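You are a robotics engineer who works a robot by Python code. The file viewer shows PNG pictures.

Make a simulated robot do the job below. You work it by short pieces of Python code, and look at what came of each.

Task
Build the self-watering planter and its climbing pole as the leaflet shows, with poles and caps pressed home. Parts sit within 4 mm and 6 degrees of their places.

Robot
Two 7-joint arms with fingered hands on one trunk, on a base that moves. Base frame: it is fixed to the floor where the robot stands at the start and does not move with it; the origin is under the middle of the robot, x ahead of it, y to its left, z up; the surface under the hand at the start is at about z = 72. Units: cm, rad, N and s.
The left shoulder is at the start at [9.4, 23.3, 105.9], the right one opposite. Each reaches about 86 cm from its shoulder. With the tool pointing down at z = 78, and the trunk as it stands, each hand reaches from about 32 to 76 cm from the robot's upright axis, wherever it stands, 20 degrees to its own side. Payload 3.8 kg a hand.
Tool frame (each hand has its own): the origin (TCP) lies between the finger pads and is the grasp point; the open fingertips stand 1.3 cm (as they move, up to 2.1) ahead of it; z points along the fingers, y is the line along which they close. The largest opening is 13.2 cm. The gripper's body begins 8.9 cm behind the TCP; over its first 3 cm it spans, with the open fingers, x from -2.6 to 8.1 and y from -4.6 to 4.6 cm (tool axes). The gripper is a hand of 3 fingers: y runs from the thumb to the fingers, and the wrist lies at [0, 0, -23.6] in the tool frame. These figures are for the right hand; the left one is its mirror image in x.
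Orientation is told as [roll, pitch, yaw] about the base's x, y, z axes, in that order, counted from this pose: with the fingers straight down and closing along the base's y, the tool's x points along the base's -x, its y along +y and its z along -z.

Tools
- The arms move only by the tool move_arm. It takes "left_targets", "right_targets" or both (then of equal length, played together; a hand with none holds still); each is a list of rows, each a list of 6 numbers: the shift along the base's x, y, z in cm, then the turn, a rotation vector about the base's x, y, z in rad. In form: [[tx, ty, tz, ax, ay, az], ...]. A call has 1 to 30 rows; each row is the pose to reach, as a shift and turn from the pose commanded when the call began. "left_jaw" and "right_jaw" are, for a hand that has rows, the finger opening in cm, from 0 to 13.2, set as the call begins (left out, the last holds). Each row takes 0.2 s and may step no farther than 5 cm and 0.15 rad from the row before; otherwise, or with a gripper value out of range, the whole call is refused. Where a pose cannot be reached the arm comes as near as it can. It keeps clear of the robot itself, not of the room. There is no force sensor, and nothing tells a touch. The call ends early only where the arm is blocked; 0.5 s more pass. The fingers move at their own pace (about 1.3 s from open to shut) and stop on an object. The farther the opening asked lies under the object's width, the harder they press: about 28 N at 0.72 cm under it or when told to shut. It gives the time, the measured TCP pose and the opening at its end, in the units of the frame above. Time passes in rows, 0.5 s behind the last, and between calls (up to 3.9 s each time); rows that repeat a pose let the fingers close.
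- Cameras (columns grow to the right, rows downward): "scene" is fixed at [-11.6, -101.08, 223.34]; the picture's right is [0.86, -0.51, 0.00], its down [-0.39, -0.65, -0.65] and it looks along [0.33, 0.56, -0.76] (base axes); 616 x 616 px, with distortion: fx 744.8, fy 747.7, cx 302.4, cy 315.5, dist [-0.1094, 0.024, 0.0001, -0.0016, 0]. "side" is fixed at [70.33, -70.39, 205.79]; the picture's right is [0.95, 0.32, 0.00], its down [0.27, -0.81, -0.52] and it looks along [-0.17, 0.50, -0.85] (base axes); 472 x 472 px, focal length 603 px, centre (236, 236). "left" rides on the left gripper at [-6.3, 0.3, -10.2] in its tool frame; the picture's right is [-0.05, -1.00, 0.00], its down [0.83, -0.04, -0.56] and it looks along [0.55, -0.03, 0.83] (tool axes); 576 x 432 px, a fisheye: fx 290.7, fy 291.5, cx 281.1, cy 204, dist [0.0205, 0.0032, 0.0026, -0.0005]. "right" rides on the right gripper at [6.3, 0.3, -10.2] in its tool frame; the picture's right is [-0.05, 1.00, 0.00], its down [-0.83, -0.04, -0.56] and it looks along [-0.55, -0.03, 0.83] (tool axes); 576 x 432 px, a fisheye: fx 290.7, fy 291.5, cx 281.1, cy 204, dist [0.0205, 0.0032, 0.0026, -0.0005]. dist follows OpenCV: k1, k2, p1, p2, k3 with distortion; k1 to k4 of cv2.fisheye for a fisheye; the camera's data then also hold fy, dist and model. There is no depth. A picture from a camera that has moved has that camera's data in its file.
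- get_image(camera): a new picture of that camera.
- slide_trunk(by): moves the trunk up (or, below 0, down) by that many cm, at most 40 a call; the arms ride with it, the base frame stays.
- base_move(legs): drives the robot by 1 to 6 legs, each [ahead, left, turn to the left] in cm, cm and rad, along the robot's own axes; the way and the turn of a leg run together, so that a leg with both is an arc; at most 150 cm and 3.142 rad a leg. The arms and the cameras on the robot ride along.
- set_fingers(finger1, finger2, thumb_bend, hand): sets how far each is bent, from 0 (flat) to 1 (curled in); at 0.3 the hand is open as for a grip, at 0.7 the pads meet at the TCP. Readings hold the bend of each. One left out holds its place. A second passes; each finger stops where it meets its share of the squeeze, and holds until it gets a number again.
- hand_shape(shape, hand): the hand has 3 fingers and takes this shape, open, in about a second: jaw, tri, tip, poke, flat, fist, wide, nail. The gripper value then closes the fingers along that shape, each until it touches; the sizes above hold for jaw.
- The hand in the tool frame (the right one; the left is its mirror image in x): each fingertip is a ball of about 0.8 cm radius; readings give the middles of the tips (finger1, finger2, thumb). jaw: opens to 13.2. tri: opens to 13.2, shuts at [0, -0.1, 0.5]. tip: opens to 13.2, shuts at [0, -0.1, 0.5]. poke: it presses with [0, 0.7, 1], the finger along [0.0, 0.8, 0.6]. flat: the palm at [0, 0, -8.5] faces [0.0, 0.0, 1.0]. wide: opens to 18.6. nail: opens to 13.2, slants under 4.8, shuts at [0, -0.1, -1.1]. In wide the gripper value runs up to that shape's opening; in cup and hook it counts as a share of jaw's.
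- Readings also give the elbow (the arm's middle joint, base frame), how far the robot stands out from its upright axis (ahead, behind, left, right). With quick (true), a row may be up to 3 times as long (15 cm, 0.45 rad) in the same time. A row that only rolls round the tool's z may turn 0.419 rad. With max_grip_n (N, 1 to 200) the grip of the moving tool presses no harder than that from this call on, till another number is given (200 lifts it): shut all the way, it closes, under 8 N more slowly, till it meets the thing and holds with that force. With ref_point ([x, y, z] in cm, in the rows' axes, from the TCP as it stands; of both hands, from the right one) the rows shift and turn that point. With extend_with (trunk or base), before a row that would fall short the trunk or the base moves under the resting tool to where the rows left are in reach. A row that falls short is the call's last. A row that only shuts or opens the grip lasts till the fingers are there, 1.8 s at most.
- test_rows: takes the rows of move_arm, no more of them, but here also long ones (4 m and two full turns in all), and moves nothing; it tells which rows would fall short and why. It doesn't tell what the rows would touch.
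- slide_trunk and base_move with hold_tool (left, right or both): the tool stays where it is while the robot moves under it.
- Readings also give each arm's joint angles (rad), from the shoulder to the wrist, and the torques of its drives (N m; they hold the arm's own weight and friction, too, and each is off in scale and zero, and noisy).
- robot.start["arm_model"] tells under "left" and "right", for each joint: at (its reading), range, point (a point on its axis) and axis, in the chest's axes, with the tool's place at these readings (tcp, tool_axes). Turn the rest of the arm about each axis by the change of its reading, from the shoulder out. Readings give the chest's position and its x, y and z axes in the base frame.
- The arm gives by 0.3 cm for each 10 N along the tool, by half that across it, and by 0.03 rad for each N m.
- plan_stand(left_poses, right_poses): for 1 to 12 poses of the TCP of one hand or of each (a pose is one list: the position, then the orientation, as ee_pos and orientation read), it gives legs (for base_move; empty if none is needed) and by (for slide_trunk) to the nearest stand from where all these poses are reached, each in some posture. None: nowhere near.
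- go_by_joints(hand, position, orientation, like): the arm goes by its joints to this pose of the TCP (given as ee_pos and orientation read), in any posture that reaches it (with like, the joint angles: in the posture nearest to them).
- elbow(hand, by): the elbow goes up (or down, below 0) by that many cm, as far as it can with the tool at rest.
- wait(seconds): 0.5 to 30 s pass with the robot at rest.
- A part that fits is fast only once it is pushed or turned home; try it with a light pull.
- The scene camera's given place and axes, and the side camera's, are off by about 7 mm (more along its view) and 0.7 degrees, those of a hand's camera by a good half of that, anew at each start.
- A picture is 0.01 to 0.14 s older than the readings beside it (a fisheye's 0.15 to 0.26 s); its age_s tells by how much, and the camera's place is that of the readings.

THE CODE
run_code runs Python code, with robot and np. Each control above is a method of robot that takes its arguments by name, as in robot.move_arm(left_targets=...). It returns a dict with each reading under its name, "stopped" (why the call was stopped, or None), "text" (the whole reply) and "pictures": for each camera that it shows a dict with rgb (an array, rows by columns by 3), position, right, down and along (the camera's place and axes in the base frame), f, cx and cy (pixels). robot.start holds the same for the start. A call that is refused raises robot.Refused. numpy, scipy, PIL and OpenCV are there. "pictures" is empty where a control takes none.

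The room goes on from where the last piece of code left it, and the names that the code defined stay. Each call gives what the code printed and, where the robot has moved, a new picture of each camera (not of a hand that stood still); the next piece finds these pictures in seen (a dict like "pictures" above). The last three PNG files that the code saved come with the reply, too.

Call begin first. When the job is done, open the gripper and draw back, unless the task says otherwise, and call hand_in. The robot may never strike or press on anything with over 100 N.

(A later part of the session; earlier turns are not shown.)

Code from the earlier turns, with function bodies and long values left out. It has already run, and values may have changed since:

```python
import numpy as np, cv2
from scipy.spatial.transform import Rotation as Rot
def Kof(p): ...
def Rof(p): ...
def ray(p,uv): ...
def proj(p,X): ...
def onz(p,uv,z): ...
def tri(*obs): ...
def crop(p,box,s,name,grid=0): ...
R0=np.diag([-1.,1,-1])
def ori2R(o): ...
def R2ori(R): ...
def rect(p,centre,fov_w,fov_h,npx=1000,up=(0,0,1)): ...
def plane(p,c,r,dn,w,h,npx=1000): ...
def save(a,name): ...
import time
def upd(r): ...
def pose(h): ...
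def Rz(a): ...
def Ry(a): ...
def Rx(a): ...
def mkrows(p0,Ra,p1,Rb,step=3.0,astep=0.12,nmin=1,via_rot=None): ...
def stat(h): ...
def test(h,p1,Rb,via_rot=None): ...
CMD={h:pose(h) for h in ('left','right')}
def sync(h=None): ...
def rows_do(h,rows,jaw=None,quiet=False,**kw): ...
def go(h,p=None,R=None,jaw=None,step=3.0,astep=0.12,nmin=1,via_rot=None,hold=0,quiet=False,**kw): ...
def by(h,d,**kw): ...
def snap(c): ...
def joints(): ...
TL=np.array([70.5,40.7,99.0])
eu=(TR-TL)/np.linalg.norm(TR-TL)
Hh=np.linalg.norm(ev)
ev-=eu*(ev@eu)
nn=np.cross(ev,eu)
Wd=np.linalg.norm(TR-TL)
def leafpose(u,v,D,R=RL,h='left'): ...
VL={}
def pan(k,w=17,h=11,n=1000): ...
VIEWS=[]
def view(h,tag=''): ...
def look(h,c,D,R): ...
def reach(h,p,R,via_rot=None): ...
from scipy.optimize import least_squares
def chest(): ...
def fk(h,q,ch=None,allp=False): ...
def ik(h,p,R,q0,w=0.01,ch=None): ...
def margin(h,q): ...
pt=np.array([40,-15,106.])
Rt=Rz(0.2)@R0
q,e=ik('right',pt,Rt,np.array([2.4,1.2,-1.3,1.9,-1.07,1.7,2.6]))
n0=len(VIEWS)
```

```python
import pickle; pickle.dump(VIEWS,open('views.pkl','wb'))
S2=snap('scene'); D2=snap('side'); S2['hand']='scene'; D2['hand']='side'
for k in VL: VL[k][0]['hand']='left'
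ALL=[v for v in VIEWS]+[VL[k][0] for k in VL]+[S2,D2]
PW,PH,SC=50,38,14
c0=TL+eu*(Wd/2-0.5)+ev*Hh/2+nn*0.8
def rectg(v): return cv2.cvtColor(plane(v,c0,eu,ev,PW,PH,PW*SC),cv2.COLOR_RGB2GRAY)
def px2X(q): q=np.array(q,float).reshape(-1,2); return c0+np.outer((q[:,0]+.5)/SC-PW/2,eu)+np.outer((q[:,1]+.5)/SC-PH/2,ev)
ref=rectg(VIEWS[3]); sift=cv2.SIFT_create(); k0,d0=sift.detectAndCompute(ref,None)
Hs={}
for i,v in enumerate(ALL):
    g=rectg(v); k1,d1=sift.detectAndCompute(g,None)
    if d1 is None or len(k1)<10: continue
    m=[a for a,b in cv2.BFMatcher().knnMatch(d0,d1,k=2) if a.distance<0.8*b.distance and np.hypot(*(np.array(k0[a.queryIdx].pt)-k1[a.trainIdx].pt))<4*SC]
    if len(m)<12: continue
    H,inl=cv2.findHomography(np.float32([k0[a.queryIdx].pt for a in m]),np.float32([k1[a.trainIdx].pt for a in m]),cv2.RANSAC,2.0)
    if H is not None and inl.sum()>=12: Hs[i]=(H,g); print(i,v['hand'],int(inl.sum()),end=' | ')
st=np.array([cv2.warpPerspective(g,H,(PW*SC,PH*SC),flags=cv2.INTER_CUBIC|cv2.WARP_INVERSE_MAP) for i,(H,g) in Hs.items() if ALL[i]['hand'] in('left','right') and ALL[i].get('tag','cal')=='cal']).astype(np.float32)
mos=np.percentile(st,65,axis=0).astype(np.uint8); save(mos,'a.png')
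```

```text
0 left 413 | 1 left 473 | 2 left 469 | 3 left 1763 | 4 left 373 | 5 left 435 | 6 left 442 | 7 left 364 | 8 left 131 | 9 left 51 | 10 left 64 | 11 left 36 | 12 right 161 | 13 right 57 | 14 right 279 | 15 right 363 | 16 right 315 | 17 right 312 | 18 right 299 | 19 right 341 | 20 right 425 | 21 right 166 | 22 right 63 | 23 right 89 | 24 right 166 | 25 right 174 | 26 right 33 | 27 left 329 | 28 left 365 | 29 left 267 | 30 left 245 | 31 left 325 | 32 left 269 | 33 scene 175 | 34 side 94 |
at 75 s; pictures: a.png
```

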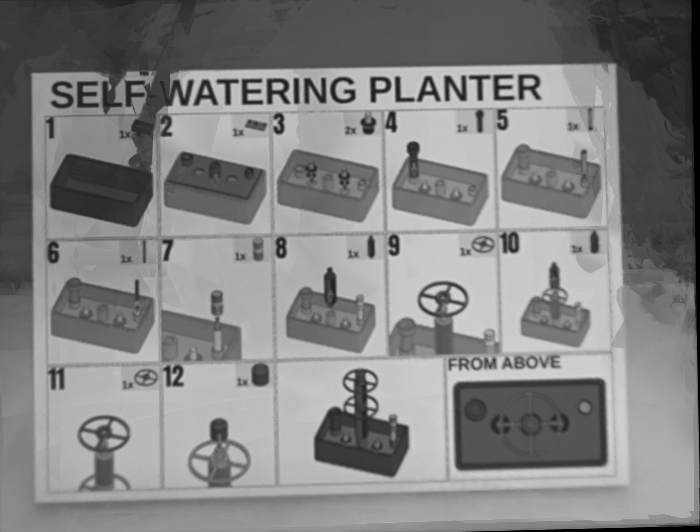

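```python
mask=np.zeros_like(mos); mask[85:478,58:598]=255; mask[60:170,90:180]=0
F=cv2.goodFeaturesToTrack(mos,110,0.03,22,mask=mask,blockSize=9).reshape(-1,2).round().astype(int)
obs=[]; hw=16; sr=5
def subpix(Rm):
    _,mx,_,(x,y)=cv2.minMaxLoc(Rm)
    if x in(0,Rm.shape[1]-1) or y in(0,Rm.shape[0]-1): return None
    dx=.5*(Rm[y,x-1]-Rm[y,x+1])/(Rm[y,x-1]-2*mx+Rm[y,x+1]); dy=.5*(Rm[y-1,x]-Rm[y+1,x])/(Rm[y-1,x]-2*mx+Rm[y+1,x])
    return mx,x+dx,y+dy
for i,(H,g) in Hs.items():
    w=cv2.warpPerspective(g,H,(PW*SC,PH*SC),flags=cv2.INTER_CUBIC|cv2.WARP_INVERSE_MAP)
    for j,(x,y) in enumerate(F):
        s=subpix(cv2.matchTemplate(w[y-hw-sr:y+hw+sr+1,x-hw-sr:x+hw+sr+1],mos[y-hw:y+hw+1,x-hw:x+hw+1],cv2.TM_CCOEFF_NORMED))
        if s and s[0]>0.9:
            q=cv2.perspectiveTransform(np.float32([[[x+s[1]-sr,y+s[2]-sr]]]),H).reshape(2)
            obs.append((i,j,*proj(ALL[i],px2X(q)[0])))
obs=np.array(obs); print(len(obs),np.bincount(obs[:,0].astype(int)))
def corr(v,c):
    R=Rof(v); o=dict(v); o['position']=np.array(v['position'])+c[:3]@R
    Rn=Rot.from_rotvec(c[3:6]).as_matrix().T@R; o['right'],o['down'],o['along']=Rn; return o
cams=['left','right','scene','side']; X0=px2X(F); ids=sorted(set(obs[:,0].astype(int)))
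ob={i:obs[obs[:,0]==i] for i in ids}
def res(x,perview=False,sp=0.05,sa=0.001):
    C=x[:24].reshape(4,6); pl=x[24:27]; d=x[27:27+2*len(F)].reshape(-1,2)
    a=(X0-c0)@eu+d[:,0]; b=(X0-c0)@ev+d[:,1]
    X=c0+np.outer(a,eu)+np.outer(b,ev)+np.outer(pl[0]+pl[1]*a+pl[2]*b,nn)
    out=[]; pv=x[27+2*len(F):].reshape(-1,6)
    for k,i in enumerate(ids):
        v=corr(ALL[i],C[cams.index(ALL[i]['hand'])])
        if perview: v=corr(v,pv[k])
        out.append(((proj(v,X[ob[i][:,1].astype(int)])-ob[i][:,2:])/0.25).ravel())
    out.append((C/np.array([[.4,.4,.4,.007,.007,.007]]*2+[[.7,.7,1.5,.012,.012,.012]]*2)).ravel())
    if perview: out.append((pv/np.array([sp]*3+[sa]*3)).ravel())
    return np.concatenate(out)
t0=time.time(); sol=least_squares(res,np.zeros(27+2*len(F)),loss='soft_l1',max_nfev=25,x_scale='jac'); print(time.time()-t0)
print(np.round(sol.x[:24].reshape(4,6)*[1,1,1,57.3,57.3,57.3],3),sol.x[24:27])
k=0
for i in ids:
    n=2*len(ob[i]); e=sol.fun[k:k+n].reshape(-1,2)*.25; k+=n; print(i,ALL[i]['hand'][0],np.round(e.mean(0),2),round(float(np.sqrt((e**2).mean())),2),end=' | ')
```

```text
2478 [ 95 103 106 102 101  92 100 105  24  17  24   9  69  36  85  88  82  83  91  96  89  74  32  40  70  69  27  74  78  77  74  75  71  71  49]
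45.420663833618164
[[-0.06  0.16 -0.19 -0.07  0.07  0.2 ]
 [ 0.38 -0.   -0.93 -0.47  0.04  0.05]
 [-0.49  0.54 -0.08  0.32 -0.5  -0.14]
 [-0.04  0.11 -0.13  0.1  -0.4  -0.07]] [ 0.17 -0.    0.02]
0 l [-0.15 -0.09] 0.17 | 1 l [ 2.72 -0.4 ] 1.97 | 2 l [0.18 1.02] 1.44 | 3 l [-1.14 -1.88] 1.94 | 4 l [0.56 0.11] 0.49 | 5 l [-0.86  0.78] 0.86 | 6 l [0.39 0.16] 0.37 | 7 l [0.51 0.05] 0.46 | 8 l [ 2.56 -0.71] 1.9 | 9 l [-2.12 -3.32] 2.79 | 10 l [ 4.75 -1.58] 3.57 | 11 l [-0.5   1.28] 1.14 | 12 r [0.18 0.3 ] 0.27 | 13 r [ 0.07 -0.21] 0.21 | 14 r [ 0.55 -0.08] 0.41 | 15 r [ 0.3  -0.25] 0.32 | 16 r [-0.49  0.17] 0.4 | 17 r [-0.08 -0.36] 0.33 | 18 r [0.92 1.14] 1.05 | 19 r [-0.05  0.5 ] 0.45 | 20 r [-0.39 -0.63] 0.55 | 21 r [-0.06  1.44] 1.06 | 22 r [-0.63 -0.53] 0.6 | 23 r [-0.1  -0.18] 0.17 | 24 r [ 0.06 -0.38] 0.29 | 25 r [-0.43  0.12] 0.35 | 26 r [-0.18 -0.22] 0.26 | 27 l [-1.48 -1.15] 1.4 | 28 l [ 0.03 -0.37] 0.44 | 29 l [-0.52 -0.25] 0.6 | 30 l [-1.59  2.45] 2.12 | 31 l [0.73 1.85] 1.55 | 32 l [-0.27  0.01] 0.36 | 33 s [-0.  0.] 0.08 | 34 s [ 0. -0.] 0.11 |
at 75 s; pictures: none, as the robot has not moved
```

```python
from scipy.sparse import lil_matrix
nF=len(F); nx=27+2*nF+6*len(ids)
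x0=np.r_[sol.x,np.zeros(6*len(ids))]
r0=res(x0,True); Sp=lil_matrix((len(r0),nx),dtype=int); k=0
for kk,i in enumerate(ids):
    ci=cams.index(ALL[i]['hand'])
    for row in ob[i]:
        j=int(row[1])
        for cols in (range(6*ci,6*ci+6),range(24,27),range(27+2*j,29+2*j),range(27+2*nF+6*kk,33+2*nF+6*kk)):
            for c_ in cols: Sp[k,c_]=1; Sp[k+1,c_]=1
        k+=2
for c_ in range(24): Sp[k+c_,c_]=1
k+=24
for c_ in range(6*len(ids)): Sp[k+c_,27+2*nF+c_]=1
from scipy.optimize._numdiff import approx_derivative, group_columns
grp=group_columns(Sp)
def gn(f,x,it=8):
    for _ in range(it):
        r=f(x); J=approx_derivative(f,x,method='2-point',abs_step=1e-6,sparsity=(Sp,grp)).toarray()
        w=np.ones(len(r)); w[:2*len(obs)]=1/np.sqrt(1+r[:2*len(obs)]**2/4)
        A=(J*w[:,None]).T@J; dx=-np.linalg.solve(A+1e-6*np.eye(len(x)),(J*w[:,None]).T@r); x=x+dx
    print('step',np.abs(dx).max()); return x,np.linalg.inv(A)
x1,Cv=gn(lambda x:res(x,True,0.1,0.003),x0)
print(np.round(x1[:24].reshape(4,6)*[1,1,1,57.3,57.3,57.3],3),x1[24:27]); print(np.round(np.sqrt(np.diag(Cv))[:24].reshape(4,6)*[1,1,1,57.3,57.3,57.3],3))
rr=res(x1,True); k=0; pv=x1[27+2*nF:].reshape(-1,6)
for kk,i in enumerate(ids):
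    n=2*len(ob[i]); e=rr[k:k+n]*.25; k+=n; Rc=Rof(ALL[i]); print(i,ALL[i]['hand'][0],round(float(np.sqrt((e**2).mean())),2),pv[kk,:3]@Rc,(pv[kk,3:]@Rc)*57.3, ALL[i]['age_s'])
```

```text
step 4.979796457580299e-05
Traceback (most recent call last):
  File "code19", line 24, in <module>
    x1,Cv=gn(lambda x:res(x,True,0.1,0.003),x0)
          ~~^^^^^^^^^^^^^^^^^^^^^^^^^^^^^^^^^^^
  File "code19", line 23, in gn
    print('step',np.abs(dx).max()); return x,np.linalg.inv(A)
                                             ~~~~~~~~~~~~~^^^
numpy.linalg.LinAlgError: Singular matrix
at 75 s; pictures: none, as the robot has not moved
```

```python
def gn(f,x,it=6):
    for _ in range(it):
        r=f(x); J=approx_derivative(f,x,method='2-point',abs_step=1e-6,sparsity=(Sp,grp)).toarray()
        w=np.ones(len(r)); w[:2*len(obs)]=1/np.sqrt(1+r[:2*len(obs)]**2/4)
        A=(J*w[:,None]).T@J+1e-4*np.eye(len(x)); dx=-np.linalg.solve(A,(J*w[:,None]).T@r); x=x+dx
    print('step',np.abs(dx).max()); return x,np.linalg.inv(A)
x1,Cv=gn(lambda x:res(x,True,0.1,0.003),x0)
print(np.round(x1[:24].reshape(4,6)*[1,1,1,57.3,57.3,57.3],3),x1[24:27]); print(np.round(np.sqrt(np.diag(Cv))[:24].reshape(4,6)*[1,1,1,57.3,57.3,57.3],3))
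rr=res(x1,True); k=0; pv=x1[27+2*nF:].reshape(-1,6)
for kk,i in enumerate(ids):
    n=2*len(ob[i]); e=rr[k:k+n]*.25; k+=n; Rc=Rof(ALL[i]); print(i,ALL[i]['hand'][0],round(float(np.sqrt((e**2).mean())),2),pv[kk,:3]@Rc,(pv[kk,3:]@Rc)*57.3, ALL[i]['age_s'])
```

```text
step 0.0007876031777131704
[[-0.04  0.15 -0.04 -0.09  0.11  0.1 ]
 [ 0.45  0.02 -0.86 -0.5  -0.06  0.03]
 [-0.57  0.47  0.51  0.29 -0.42 -0.22]
 [-0.11 -0.09  0.31  0.01 -0.3  -0.12]] [ 0.11 -0.    0.02]
[[0.04 0.06 0.06 0.07 0.06 0.07]
 [0.06 0.06 0.07 0.07 0.07 0.07]
 [0.36 0.35 0.3  0.19 0.19 0.19]
 [0.24 0.23 0.25 0.18 0.19 0.19]]
0 l 0.07 [-0.03  0.    0.01] [-0.04 -0.03 -0.1 ] 0.171
1 l 0.05 [ 0.05  0.02 -0.11] [ 0.27 -0.28  0.34] 0.168
2 l 0.07 [ 0.    0.02 -0.12] [-0.55 -0.13  0.55] 0.182
3 l 0.06 [-0.02 -0.11 -0.01] [ 0.44  0.23 -0.67] 0.179
4 l 0.06 [ 0.01  0.12 -0.  ] [-0.17 -0.02 -0.1 ] 0.176
5 l 0.06 [ 0.01  0.   -0.06] [-0.01 -0.18 -0.3 ] 0.187
6 l 0.05 [-0.04  0.1   0.04] [-0.08 -0.04 -0.05] 0.184
7 l 0.06 [ 0.09 -0.06 -0.11] [ 0.2  -0.02 -0.03] 0.164
8 l 0.18 [-0.08  0.21 -0.01] [ 0.11 -0.03 -0.01] 0.176
9 l 0.09 [-0.24 -0.14 -0.01] [-0.19  0.2  -0.26] 0.189
10 l 0.09 [ 0.04 -0.06 -0.05] [ 0.22 -0.23  0.92] 0.184
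11 l 0.56 [-0.02  0.01  0.17] [-0.05  0.09 -0.05] 0.179
12 r 0.05 [0.01 0.   0.04] [ 0.07 -0.05  0.04] 0.213
13 r 0.05 [-0.01  0.    0.04] [-0.05 -0.02  0.09] 0.202
14 r 0.05 [ 0.06  0.1  -0.02] [-0.04  0.1   0.01] 0.211
15 r 0.06 [-0.03  0.09 -0.04] [-0.11 -0.   -0.08] 0.192
16 r 0.05 [ 0.09 -0.05 -0.03] [ 0.03  0.01 -0.  ] 0.206
17 r 0.05 [ 0.07 -0.02 -0.08] [ 0.06  0.12 -0.03] 0.219
18 r 0.06 [-0.02  0.07 -0.01] [ 0.09 -0.15  0.08] 0.195
19 r 0.07 [-0.05 -0.07 -0.03] [ 0.09 -0.14 -0.  ] 0.196
20 r 0.05 [-0.04  0.02 -0.03] [-0.13  0.02 -0.11] 0.21
21 r 0.06 [ 0.03 -0.07  0.08] [ 0.22 -0.07  0.03] 0.205
22 r 0.1 [-0.   -0.02 -0.02] [-0.05  0.04 -0.09] 0.217
23 r 0.04 [-0.01 -0.02 -0.01] [ 0.03  0.02 -0.  ] 0.196
24 r 0.05 [-0.05 -0.02  0.04] [-0.01  0.05  0.05] 0.193
25 r 0.06 [0.13 0.03 0.08] [-0.08  0.09  0.07] 0.223
26 r 0.11 [-0.02 -0.07 -0.05] [ 0.02  0.06 -0.1 ] 0.219
27 l 0.06 [-0.09 -0.2  -0.09] [-0.02 -0.01 -0.06] 0.17
28 l 0.14 [-0.03  0.03  0.07] [-0.01  0.18 -0.2 ] 0.184
29 l 0.1 [ 0.03  0.1  -0.02] [-0.13  0.09 -0.16] 0.182
30 l 0.07 [ 0.15 -0.06  0.19] [ 0.06  0.07 -0.16] 0.163
31 l 0.06 [0.11 0.07 0.07] [-0.12 -0.13  0.04] 0.177
32 l 0.1 [-0.06 -0.04  0.07] [ 0.03  0.02 -0.14] 0.175
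33 s 0.06 [-0.01  0.   -0.01] [ 0.02 -0.    0.03] 0.109
34 s 0.1 [-0.  0. -0.] [-0.    0.01  0.02] 0.108
at 75 s; pictures: none, as the robot has not moved
```

```python
CAL={c:x1[6*i:6*i+6].copy() for i,c in enumerate(cams)}
d=x1[27:27+2*nF].reshape(-1,2); pl=x1[24:27]; a_=(X0-c0)@eu+d[:,0]; b_=(X0-c0)@ev+d[:,1]
XF=c0+np.outer(a_,eu)+np.outer(b_,ev)+np.outer(pl[0]+pl[1]*a_+pl[2]*b_,nn)
good=np.bincount(obs[:,1].astype(int),minlength=nF)>=5
Hm,_=cv2.findHomography(F[good].astype(float),np.c_[a_,b_][good],0)
def leafX(q):
    ab=cv2.perspectiveTransform(np.array(q,float).reshape(-1,1,2),Hm).reshape(-1,2)
    return c0+np.outer(ab[:,0],eu)+np.outer(ab[:,1],ev)+np.outer(pl[0]+pl[1]*ab[:,0]+pl[2]*ab[:,1],nn)
gu,gv=np.meshgrid(np.arange(mos.shape[1]),np.arange(mos.shape[0])); GX=leafX(np.c_[gu.ravel(),gv.ravel()])
def locate(v,sp=0.1,sa=0.004,verbose=True):
    uv=proj(v,GX).reshape(*mos.shape,2).astype(np.float32)
    w=cv2.remap(cv2.cvtColor(v['rgb'],cv2.COLOR_RGB2GRAY),uv[...,0],uv[...,1],cv2.INTER_CUBIC); o=[]; sr=12
    for j,(x,y) in enumerate(F):
        s=subpix(cv2.matchTemplate(w[y-hw-sr:y+hw+sr+1,x-hw-sr:x+hw+sr+1],mos[y-hw:y+hw+1,x-hw:x+hw+1],cv2.TM_CCOEFF_NORMED))
        if s and s[0]>0.9: o.append((*leafX([[x,y]])[0],*proj(v,leafX([[x+s[1]-sr,y+s[2]-sr]])[0])))
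    o=np.array(o)
    if len(o)<8: 
        if verbose: print('no leaflet'); 
        return v,None
    s=least_squares(lambda c:np.r_[((proj(corr(v,c),o[:,:3])-o[:,3:])/0.2).ravel(),c/np.array([sp]*3+[sa]*3)],np.zeros(6),loss='soft_l1',x_scale=[1,1,1,.02,.02,.02])
    Rc=Rof(v)
    if verbose: print('loc n',len(o),'dpos',s.x[:3]@Rc,'drot',s.x[3:]@Rc*57.3,'rms',round(float(np.sqrt((s.fun[:-6]**2).mean())*.2),2))
    return corr(v,s.x),s.x
def cam(h):
    v=corr(snap(h),CAL[h]); v['hand']=h
    if h in('left','right'): v['tcp'],v['R']=pose(h)
    return v
go('left',[45,30,102],Ry(-0.1)@Rz(np.pi-1.0)@R0)
for yaw in (-0.3,-1.0,-0.3):
    go('left',None,Ry(-0.1)@Rz(np.pi+yaw)@R0); locate(cam('left')); upd(robot.wait(seconds=1.5)); locate(cam('left')); print(Rot.from_matrix(pose('left')[1]@CMD['left'][1].T).as_rotvec()*57.3)
```

```text
left at [ 45.09  30.06 102.25] err [0.09 0.06 0.25] aerr [ 0.1 -0.3  0.2] gap 13.18 t 77.4
left at [ 44.95  30.18 102.22] err [-0.05  0.18  0.22] aerr [0.1 0.  0.1] gap 13.18 t 79.0
loc n 105 dpos [-0.03  0.08 -0.08] drot [-0.09 -0.2  -0.65] rms 0.08
loc n 103 dpos [-0.02  0.01 -0.08] drot [ 0.05 -0.14 -0.02] rms 0.07
[ 0.17  0.1  -0.05]
left at [ 44.96  30.15 102.1 ] err [-0.04  0.15  0.1 ] aerr [-0.   0.1 -0.2] gap 13.18 t 82.0
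loc n 28 dpos [-0.19 -0.17 -0.14] drot [-0.32  0.05  2.42] rms 0.12
loc n 93 dpos [-0.05 -0.05 -0.13] drot [ 0.    0.   -0.01] rms 0.07
[-0.08  0.23  0.03]
left at [ 44.93  29.91 102.13] err [-0.07 -0.09  0.13] aerr [-0.  -0.1  0.1] gap 13.18 t 85.0
loc n 105 dpos [ 0.03  0.22 -0.12] drot [ 0.08  0.04 -0.79] rms 0.09
loc n 106 dpos [ 0.07  0.04 -0.06] drot [-0.01 -0.01 -0.11] rms 0.07
[ 0.01 -0.03 -0.24]
at 87 s; pictures: scene, left, side
```

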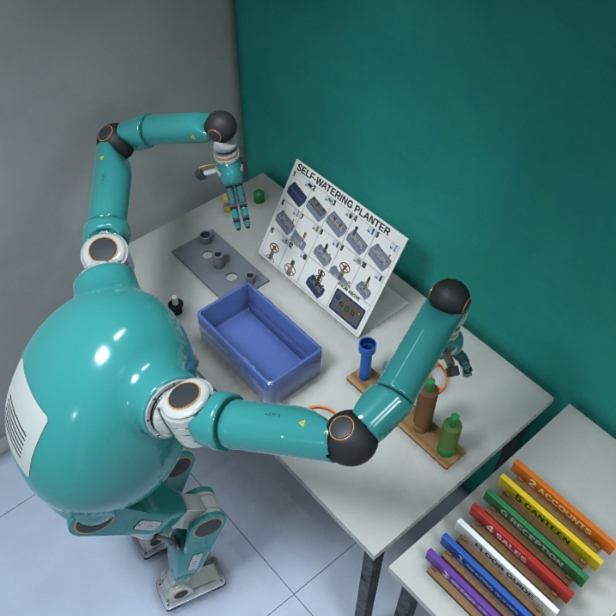

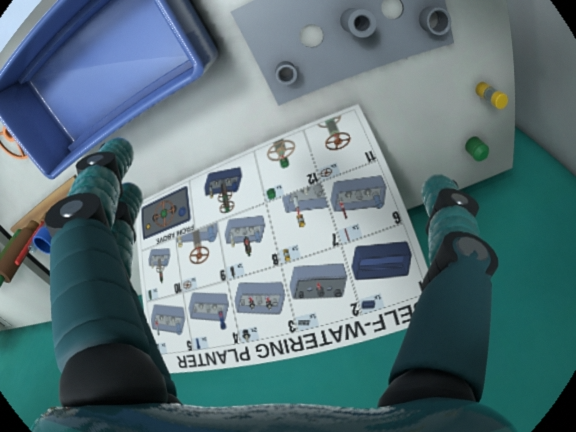

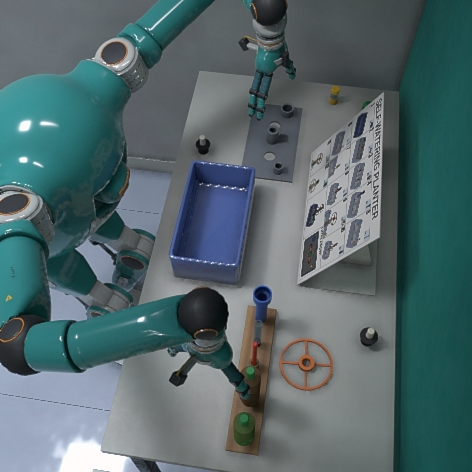

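```python
def settle(s=1.2): upd(robot.wait(seconds=s))
def sview(h,tag=''):
    settle(); return view(h,tag)
n1=len(VIEWS); sview('left','cal')
for yaw,tilt,roll,Dd in [(-0.6,0.3,0,30),(-1.2,0.2,0.3,31),(-1.6,0.1,0.3,34),(0.1,0.65,0,30),(0.0,0.35,0.35,28),(0.0,0.35,-0.35,28)]:
    Rr=Ry(-tilt)@Rx(roll)@Rz(np.pi+yaw)@R0
    p,c=leafpose(Wd/2,Hh/2,Dd,Rr)
    if (p-TL)@nn>12 and reach('left',p,Rr): go('left',p,Rr,quiet=True); sview('left','cal')
n2=len(VIEWS)
go('left',[42,30,100],Rz(np.pi)@R0,quiet=True)
for p,Rr in [((35.2,37.3,92),Ry(0.2)@Rz(np.pi)@R0),((49,52,90),Rz(np.pi+0.1)@R0),((41,47.7,89),Ry(0.1)@Rz(np.pi-1.3)@R0),((37,37.3,90),Rz(np.pi-2.4)@R0),((38,20,100),Rz(np.pi-1.8)@R0)]:
    if reach('left',p,Rr): go('left',p,Rr,quiet=True); sview('left','surv')
print(n1,n2,len(VIEWS)); pickle.dump(VIEWS,open('views.pkl','wb'))
for v in VIEWS[n1:]: locate(corr(v,CAL['left']))
```

```text
27 33 38
loc n 105 dpos [ 0.07  0.04 -0.06] drot [-0.01 -0.01 -0.12] rms 0.07
loc n 103 dpos [-0.1  -0.03 -0.11] drot [ 0.09 -0.11  0.02] rms 0.06
loc n 104 dpos [ 0.01  0.06 -0.09] drot [-0.03 -0.16 -0.04] rms 0.12
loc n 101 dpos [ 0.01  0.04 -0.02] drot [ 0.11  0.05 -0.01] rms 0.08
loc n 92 dpos [0.06 0.06 0.07] drot [-0.    0.06  0.04] rms 0.05
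loc n 100 dpos [ 0.11 -0.06 -0.11] drot [ 0.02 -0.13 -0.09] rms 0.08
loc n 26 dpos [ 0.08 -0.07 -0.03] drot [-0.06 -0.06 -0.08] rms 0.05
loc n 19 dpos [ 0.03  0.2  -0.08] drot [ 0.17  0.07 -0.  ] rms 0.08
loc n 23 dpos [ 0.07  0.09 -0.02] drot [ 0.03 -0.03 -0.  ] rms 0.06
loc n 12 dpos [ 0.01 -0.12 -0.01] drot [-0.01  0.03 -0.06] rms 0.15
loc n 47 dpos [ 0.    0.01 -0.12] drot [-0.01 -0.16 -0.14] rms 0.07
at 121 s; pictures: scene, left, side
```

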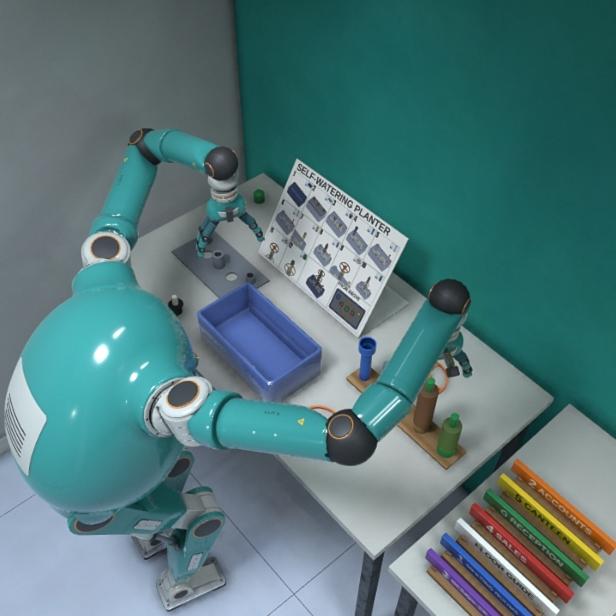

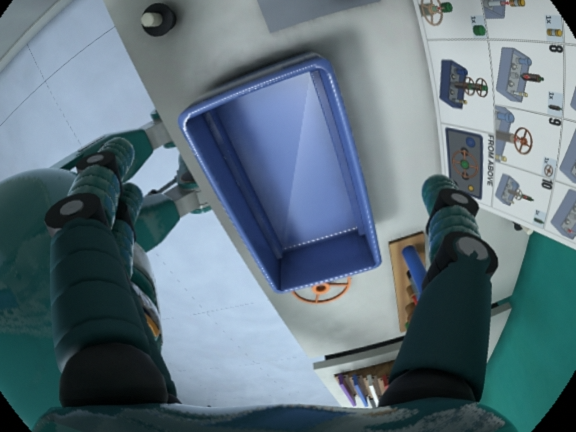

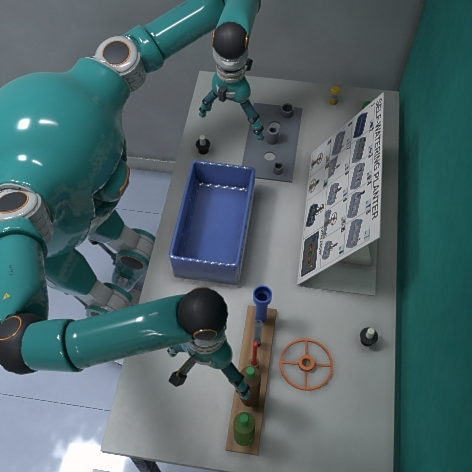

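```python
def leafobs(v):
    uv=proj(v,GX).reshape(*mos.shape,2).astype(np.float32)
    w=cv2.remap(cv2.cvtColor(v['rgb'],cv2.COLOR_RGB2GRAY),uv[...,0],uv[...,1],cv2.INTER_CUBIC); o=[]; sr=8
    for j,(x,y) in enumerate(F):
        s=subpix(cv2.matchTemplate(w[y-hw-sr:y+hw+sr+1,x-hw-sr:x+hw+sr+1],mos[y-hw:y+hw+1,x-hw:x+hw+1],cv2.TM_CCOEFF_NORMED))
        if s and s[0]>0.92: o.append((*leafX([[x,y]])[0],*proj(v,leafX([[x+s[1]-sr,y+s[2]-sr]])[0])))
    return np.array(o)
use=[VIEWS[i] for i in [0,5,6,7]+list(range(12,38))]+[S2,D2]
OB=[leafobs(corr(v,CAL[v['hand']])) for v in use]; keep=[i for i,o in enumerate(OB) if len(o)>=15]; use=[use[i] for i in keep]; OB=[OB[i] for i in keep]
def res2(x):
    C=x[:24].reshape(4,6); T=x[24:31]; pv=x[31:].reshape(-1,6); out=[]
    for k,(v,o) in enumerate(zip(use,OB)):
        X=c0+T[:3]+(1+T[6])*Rot.from_rotvec(T[3:6]).apply(o[:,:3]-c0)
        out.append(((proj(corr(corr(v,C[cams.index(v['hand'])]),pv[k]),X)-o[:,3:])/0.15).ravel())
    out.append((C/np.array([[.4,.4,.6,.007,.007,.007]]*2+[[.7,.7,1.5,.012,.012,.012]]*2)).ravel())
    out.append((pv/np.array([.07]*3+[.0015]*3)).ravel()); return np.concatenate(out)
x=np.r_[np.concatenate([CAL[c] for c in cams]),np.zeros(7+6*len(use))]
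for it in range(4):
    r=res2(x); J=approx_derivative(res2,x,method='2-point',abs_step=1e-6); w=1/np.sqrt(1+r**2/4); A=(J*w[:,None]).T@J; x=x-np.linalg.solve(A,(J*w[:,None]).T@r)
print(np.round(x[:24].reshape(4,6)*[1,1,1,57.3,57.3,57.3],3),np.round(x[24:31],4)); print(np.round(np.sqrt(np.diag(np.linalg.inv(A)))[:12].reshape(2,6)*[1,1,1,57.3,57.3,57.3],3))
pv=x[31:].reshape(-1,6); print(pv.std(0)*[1,1,1,57.3,57.3,57.3])
CAL={c:x[6*i:6*i+6].copy() for i,c in enumerate(cams)}; Tl=x[24:31].copy()
_leafX=leafX
def leafX(q): return c0+Tl[:3]+(1+Tl[6])*Rot.from_rotvec(Tl[3:6]).apply(_leafX(q)-c0)
GX=leafX(np.c_[gu.ravel(),gv.ravel()])
CV={}
for i in list(range(12,38)):
    v=VIEWS[i]; CV[i]=locate(corr(v,CAL[v['hand']]),0.07,0.0015,False)[0]
CV['s']=corr(S2,CAL['scene']); CV['d']=corr(D2,CAL['side'])
print([(i,VIEWS[i]['hand'][0],VIEWS[i]['tag']) for i in range(12,38)])
def top(v,c,w,h,z,n=600): return plane(v,[c[0],c[1],z],[0,-1,0],[-1,0,0],w,h,n)
save(np.vstack([np.hstack([top(CV[i],(43,38),36,24,72.4) for i in pr]) for pr in ((33,35),(36,27),('s','d'))]),'a.png')
```

```text
[[-0.07  0.18 -0.07 -0.11  0.14  0.15]
 [ 0.44  0.05 -0.93 -0.5  -0.01  0.01]
 [-0.54  0.53  0.63  0.34 -0.46 -0.27]
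 [-0.07 -0.12  0.37  0.03 -0.35 -0.17]] [-0.08 -0.02  0.12  0.    0.    0.   -0.  ]
[[0.03 0.04 0.05 0.04 0.04 0.04]
 [0.04 0.04 0.05 0.04 0.04 0.04]]
[0.06 0.05 0.05 0.09 0.08 0.06]
[(12, 'r', 'surv'), (13, 'r', 'surv'), (14, 'r', 'cal'), (15, 'r', 'cal'), (16, 'r', 'cal'), (17, 'r', 'cal'), (18, 'r', 'cal'), (19, 'r', 'cal'), (20, 'r', 'cal'), (21, 'r', 'surv'), (22, 'r', 'surv'), (23, 'r', 'surv'), (24, 'r', 'surv'), (25, 'r', 'surv'), (26, 'r', 'surv'), (27, 'l', 'cal'), (28, 'l', 'cal'), (29, 'l', 'cal'), (30, 'l', 'cal'), (31, 'l', 'cal'), (32, 'l', 'cal'), (33, 'l', 'surv'), (34, 'l', 'surv'), (35, 'l', 'surv'), (36, 'l', 'surv'), (37, 'l', 'surv')]
at 121 s; pictures: a.png
```

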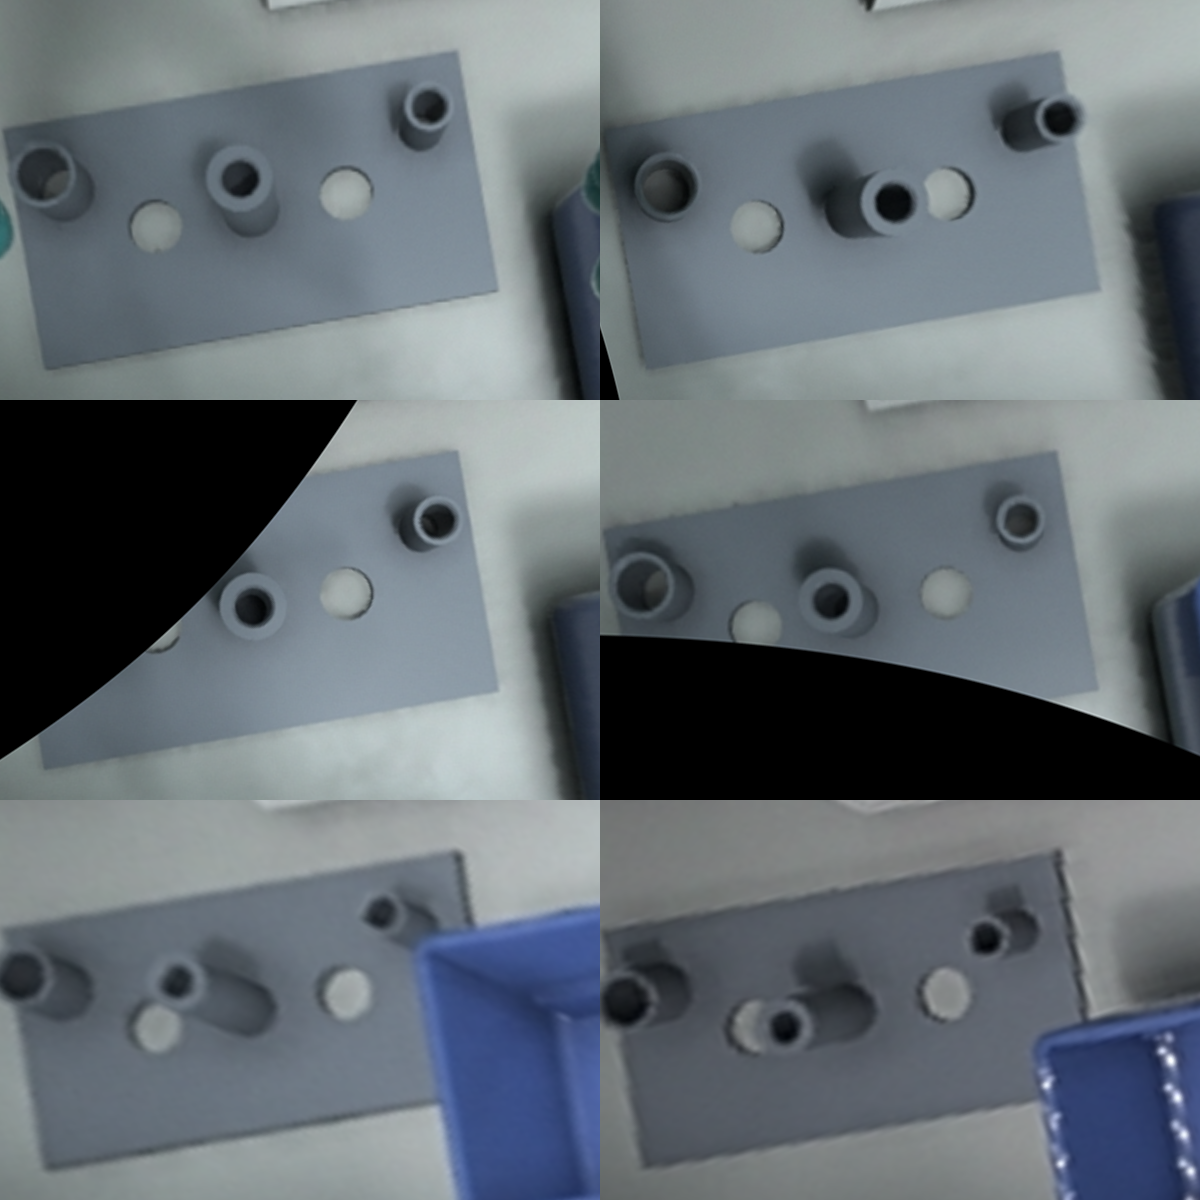

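```python
lib5 = r'''
from scipy.ndimage import map_coordinates, gaussian_filter
def fimg(v):
    if '_f' not in v or v['_f'][0] is not v['rgb']:
        v['_f']=(v['rgb'],np.stack([gaussian_filter(np.sqrt(v['rgb'][...,k].astype(float)+4)*16,0.5) for k in range(3)]))
    return v['_f'][1]
def edges(v,X,T,sr):
    a=proj(v,X); b=proj(v,X+T*0.02); t=b-a; t/=np.linalg.norm(t,axis=1)[:,None]+1e-12; n=np.c_[-t[:,1],t[:,0]]
    s=np.arange(-sr-.5,sr+.51,.25); Q=a[:,None]+s[None,:,None]*n[:,None]; I=fimg(v)
    pr=np.stack([map_coordinates(I[k],[Q[...,1],Q[...,0]],order=1,mode='nearest') for k in range(3)])
    g=np.sqrt(((pr[...,4:]-pr[...,:-4])**2).sum(0)); ss=s[2:-2]
    gw=g*np.exp(-.5*(ss/(sr*1.0))**2); k=gw[:,1:-1].argmax(1)+1; i=np.arange(len(a))
    for _ in range(3):
        k=np.where((k<g.shape[1]-2)&(g[i,np.minimum(k+1,g.shape[1]-1)]>g[i,k]),k+1,k); k=np.where((k>1)&(g[i,k-1]>g[i,k]),k-1,k)
    g0,g1,g2=g[i,k-1],g[i,k],g[i,k+1]; off=ss[k]+.25*np.clip(.5*(g0-g2)/np.minimum(g0-2*g1+g2,-1e-9),-.5,.5)
    H,W=v['rgb'].shape[:2]; ok=(g1>=g0)&(g1>=g2)&(g1>5)&(a[:,0]>3)&(a[:,0]<W-4)&(a[:,1]>3)&(a[:,1]<H-4)
    return a+n*off[:,None],n,np.where(ok,np.minimum(g1/20,1),0)
def circ(c,r,n=40,a0=0,a1=2*np.pi,R=np.eye(3)):
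    t=np.linspace(a0,a1,n,endpoint=False); z=0*t
    return np.array(c,float)+r*np.c_[np.cos(t),np.sin(t),z]@R.T,np.c_[-np.sin(t),np.cos(t),z]@R.T
def seg(a,b,n=20,m=0.08):
    a=np.array(a,float); b=np.array(b,float); t=np.linspace(m,1-m,n)[:,None]; d=(b-a)/np.linalg.norm(b-a)
    return a+t*(b-a),np.tile(d,(n,1))
def cat(*L): return np.vstack([l[0] for l in L]),np.vstack([l[1] for l in L])
def sil(v,a,b,r,n=12,m=0.08,sides=(1,-1)):
    a=np.array(a,float); b=np.array(b,float); d=(b-a)/np.linalg.norm(b-a); w=v['position']-a; w=w-d*(w@d); D=np.linalg.norm(w); w/=D; u=np.cross(d,w)
    c=r/D; s=np.sqrt(max(1-c*c,1e-6))
    return cat(*[seg(a+r*(c*w+k*s*u),b+r*(c*w+k*s*u),n,m) for k in sides])
def arc(v,c,r,near=True,n=16,half=1.25,R=np.eye(3)):
    w=R.T@(v['position']-np.array(c,float)); a=np.arctan2(w[1],w[0])+(0 if near else np.pi); return circ(c,r,n,a-half,a+half,R)
def fit(model,x0,views,srs=(3,2,1.5,1),prior=None,name='',quiet=False):
    x=np.array(x0,float); xp=x.copy(); pr=np.full(len(x),2.0) if prior is None else np.array(prior,float)
    for sr in srs:
        E=[edges(v,*model(x,v),sr) for v in views]
        def f(x): return np.concatenate([((proj(v,model(x,v)[0])-e[0])*e[1]).sum(1)*e[2]/0.3 for v,e in zip(views,E)]+[(x-xp)/pr])
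        s=least_squares(f,x,loss='cauchy' if sr<2.5 else 'soft_l1',f_scale=1.0,max_nfev=20); x=s.x
    w=np.concatenate([e[2] for e in E]); r=s.fun[:len(w)][w>0]*.3/w[w>0]
    if not quiet: print(name,np.round(x,3).tolist(),'inl %.2f'%((np.abs(r)<.5).sum()/len(w)),'med %.2f'%np.median(np.abs(r)))
    return x
def vcam(v,c,w,h=None,n=400,up=(0,0,1)):
    h=h or w; o=np.array(v['position']); a=np.array(c,float)-o; D=np.linalg.norm(a); a/=D
    r=np.cross(a,np.array(up,float)); r/=np.linalg.norm(r); dn=np.cross(a,r); im=plane(v,c,r,dn,w,h,n); s=n/max(w,h)
    return dict(position=o,right=r,down=dn,along=a,f=s*D,cx=im.shape[1]/2-.5,cy=im.shape[0]/2-.5,rgb=im)
def draw(v,X,col=(255,255,0),rad=0):
    im=v['rgb']
    for u in proj(v,np.array(X).reshape(-1,3)):
        if np.all(np.abs(u)<5000): cv2.circle(im,(int(round(u[0]*8)),int(round(u[1]*8))),8*max(rad,0)+6,col,-1,cv2.LINE_AA,3)
    return v
def tiles(ims,nc,name=None):
    ims=[i['rgb'] if isinstance(i,dict) else i for i in ims]
    H=max(i.shape[0] for i in ims); W=max(i.shape[1] for i in ims)
    ims=[np.pad(i,((0,H-i.shape[0]),(0,W-i.shape[1]),(0,0))) for i in ims]
    while len(ims)%nc: ims.append(0*ims[0])
    o=np.vstack([np.hstack(ims[i:i+nc]) for i in range(0,len(ims),nc)])
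    if name: save(o,name)
    return o
def show(model,x,views,c,w,h=None,n=400,nc=3,name='a.png',up=(0,0,1)):
    return tiles([draw(vcam(v,c,w,h,n,up),model(x,v)[0]) if model else vcam(v,c,w,h,n,up) for v in views],nc,name)
def rectpts(x,y,z,yaw,L,W):
    R=Rz(yaw); return [np.array([x,y,z])+R@np.array([sx*W/2,sy*L/2,0]) for sx,sy in ((1,1),(1,-1),(-1,-1),(-1,1))]
def rectm(x,v=None,m=0.08):
    C=rectpts(*x[:6]); return cat(*[seg(C[i],C[(i+1)%4],24 if i%2==0 else 14,m) for i in range(4)])
'''
open('lib5.py','w').write(lib5); exec(lib5)
pv_=[CV[i] for i in (33,35,36,27)]
xp=fit(rectm,[42.4,40.9,72.4,0.168,27.6,14.6],pv_,name='plate')
def cm(x,v): return circ(x[:3],x[3])
h1=fit(cm,[41.44,46.58,72.4,1.57],[CV[33],CV[35]],name='hole1'); h2=fit(cm,[43.42,35.24,72.4,1.57],[CV[33],CV[36],CV[27]],name='hole2')
def px(c,w,h,z,n,uv): s=n/max(w,h); return np.array([c[0]-(uv[1]-h*s/2)/s,c[1]-(uv[0]-w*s/2)/s,z])
def tri_top(L,c,w,h,z,n=600): return tri(*[(CV[i],proj(CV[i],px(c,w,h,z,n,uv))) for i,uv in L])
SK={}
for nme,L,ro,ri in [('mid',[(33,(240,178)),(35,(294,202)),(36,(253,206)),(27,(230,200))],1.6,0.9),('small',[(33,(428,106)),(35,(460,118)),(36,(436,120)),(27,(420,120))],1.25,0.9),('big',[(33,(46,174)),(35,(66,187)),(27,(42,183))],1.8,1.45)]:
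    X,e=tri_top(L,(43,38),36,24,72.4); print(X,e)
    SK[nme]=fit(lambda x,v:cat(circ(x[:3],x[3]),circ(x[:3],x[4])),[*X,ro,ri],[CV[i] for i,_ in L],srs=(1.5,1.5,1,1),name=nme)
m2=lambda x,v:cat(circ(x[:3],x[3]),circ(x[:3],x[4]))
tiles([draw(vcam(CV[i],SK[k][:3]-[0,0,1.5],8,8,330),m2(SK[k],0)[0]) for k in SK for i in (33,35,27,34)],4,'a.png');
```

```text
plate [42.368, 40.947, 72.414, 0.171, 27.737, 14.709] inl 0.64 med 0.19
hole1 [41.253, 46.53, 72.584, 1.493] inl 0.65 med 0.25
hole2 [43.355, 35.235, 72.245, 1.507] inl 0.68 med 0.22
[42.39 40.94 77.  ] [0.34 0.23 0.43 0.18]
mid [42.359, 40.921, 76.974, 1.696, 0.918] inl 0.79 med 0.24
[47.15 30.88 75.03] [0.02 0.34 0.82 0.29]
small [47.143, 30.813, 74.966, 1.325, 0.912] inl 0.71 med 0.24
[43.58 52.15 74.65] [0.69 1.42 0.87]
big [43.466, 52.059, 74.921, 1.836, 1.431] inl 0.77 med 0.21
at 121 s; pictures: a.png
```

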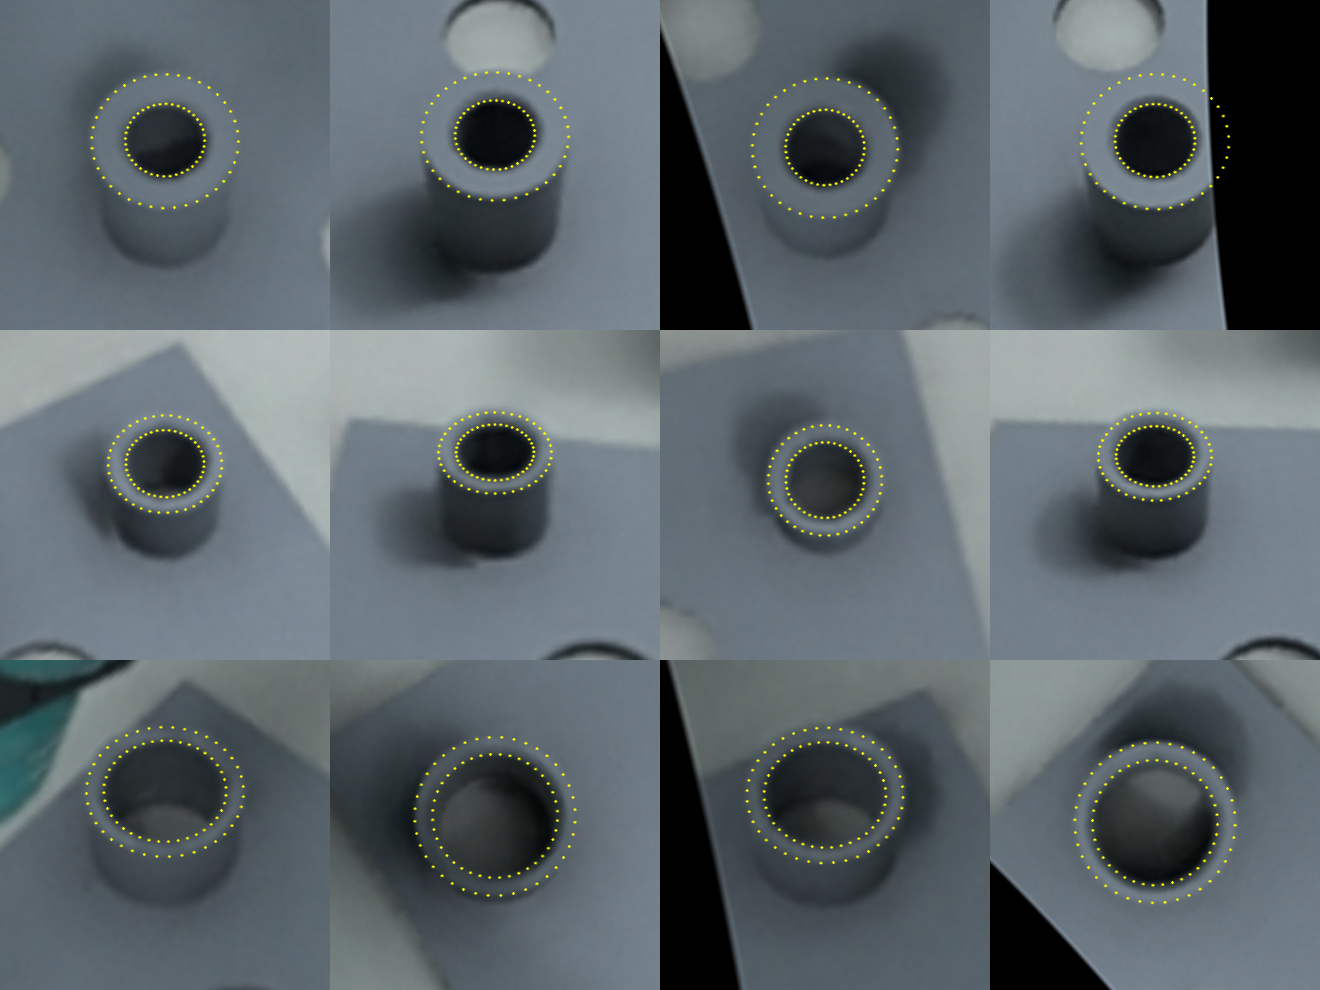

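```python
for n,a,b in [('FL',(249,284),(255,169)),('NL',(198,314),(192,162)),('FR',(321,346),(237,265)),('NR',(271,387),(171,257))]: print(n,*tri((CV['s'],a),(CV['d'],b)))
tiles([top(CV[i],(38,8),36,26,81.0,640) for i in (22,21,37,13,'s','d')],2,'a.png');
```

```text
FL [42.99 22.71 81.17] [0.84 0.81]
NL [26.85 19.28 81.82] [0.37 0.32]
FR [47.92 -5.99 82.6 ] [0.75 0.81]
NR [32.26 -8.74 80.9 ] [1.67 1.6 ]
at 121 s; pictures: a.png
```

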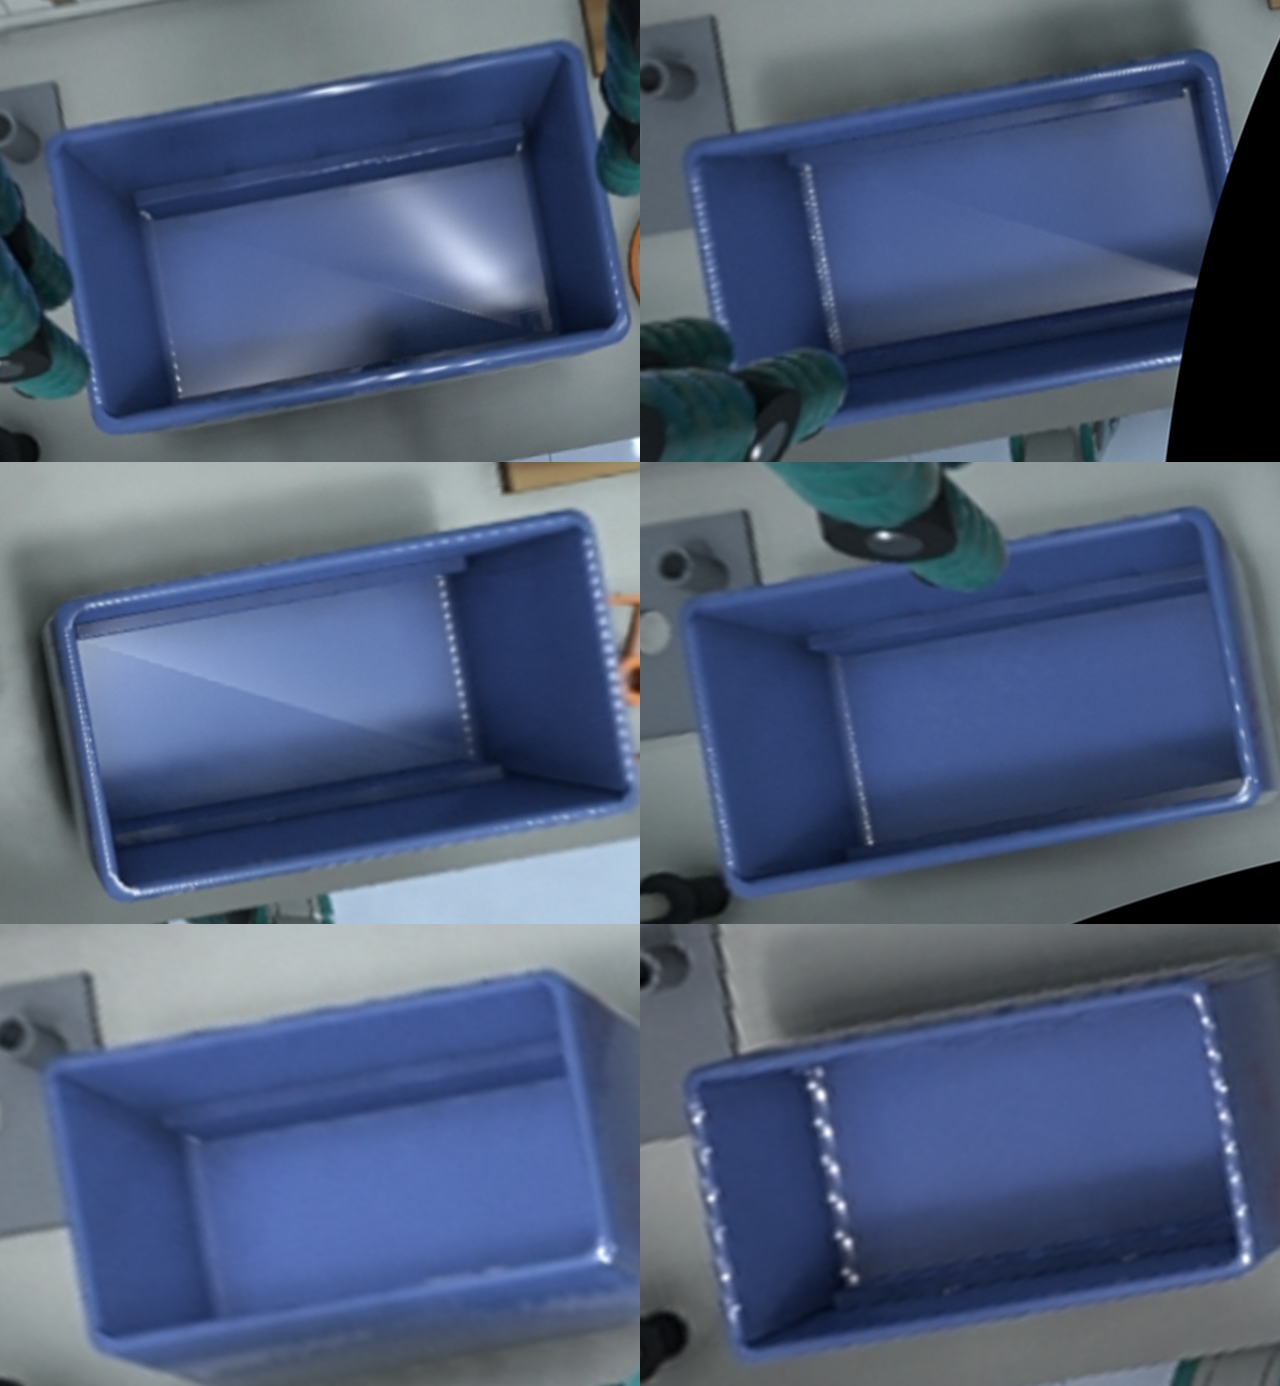

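```python
def tubm(x,v):
    C=rectpts(*x[:6]); c=np.array(x[:3]); out=[]
    for i in range(4):
        a,b=C[i],C[(i+1)%4]; n=(a+b)/2-c; n/=np.linalg.norm(n)
        ins=(v['position']-TUB0[:3])@n<(TUB0[5] if i%2==0 else TUB0[4])/2
        best=[sil(v,a,b,x[6],20,0.08,(k,)) for k in (1,-1)]
        best.sort(key=lambda s:(s[0].mean(0)-c)@n); out.append(best[1] if ins else best[0])
    return cat(*out)
TUB0=np.array([37.6,6.9,81.5,0.175,29.0,16.0,0.4])
tv=[CV[i] for i in (22,21,37,13,23,12,33,36)]
TUB=fit(tubm,TUB0,tv,srs=(4,3,2,1.5,1),prior=[2,2,2,1,2,2,.1],name='tub')
show(tubm,TUB,tv[:6],[37.6,6.9,80],36,26,640,2,up=(1,0,0));
```

```text
tub [37.62, 6.891, 81.617, 0.178, 28.515, 16.007, 0.217] inl 0.46 med 0.30
at 121 s; pictures: a.png
```

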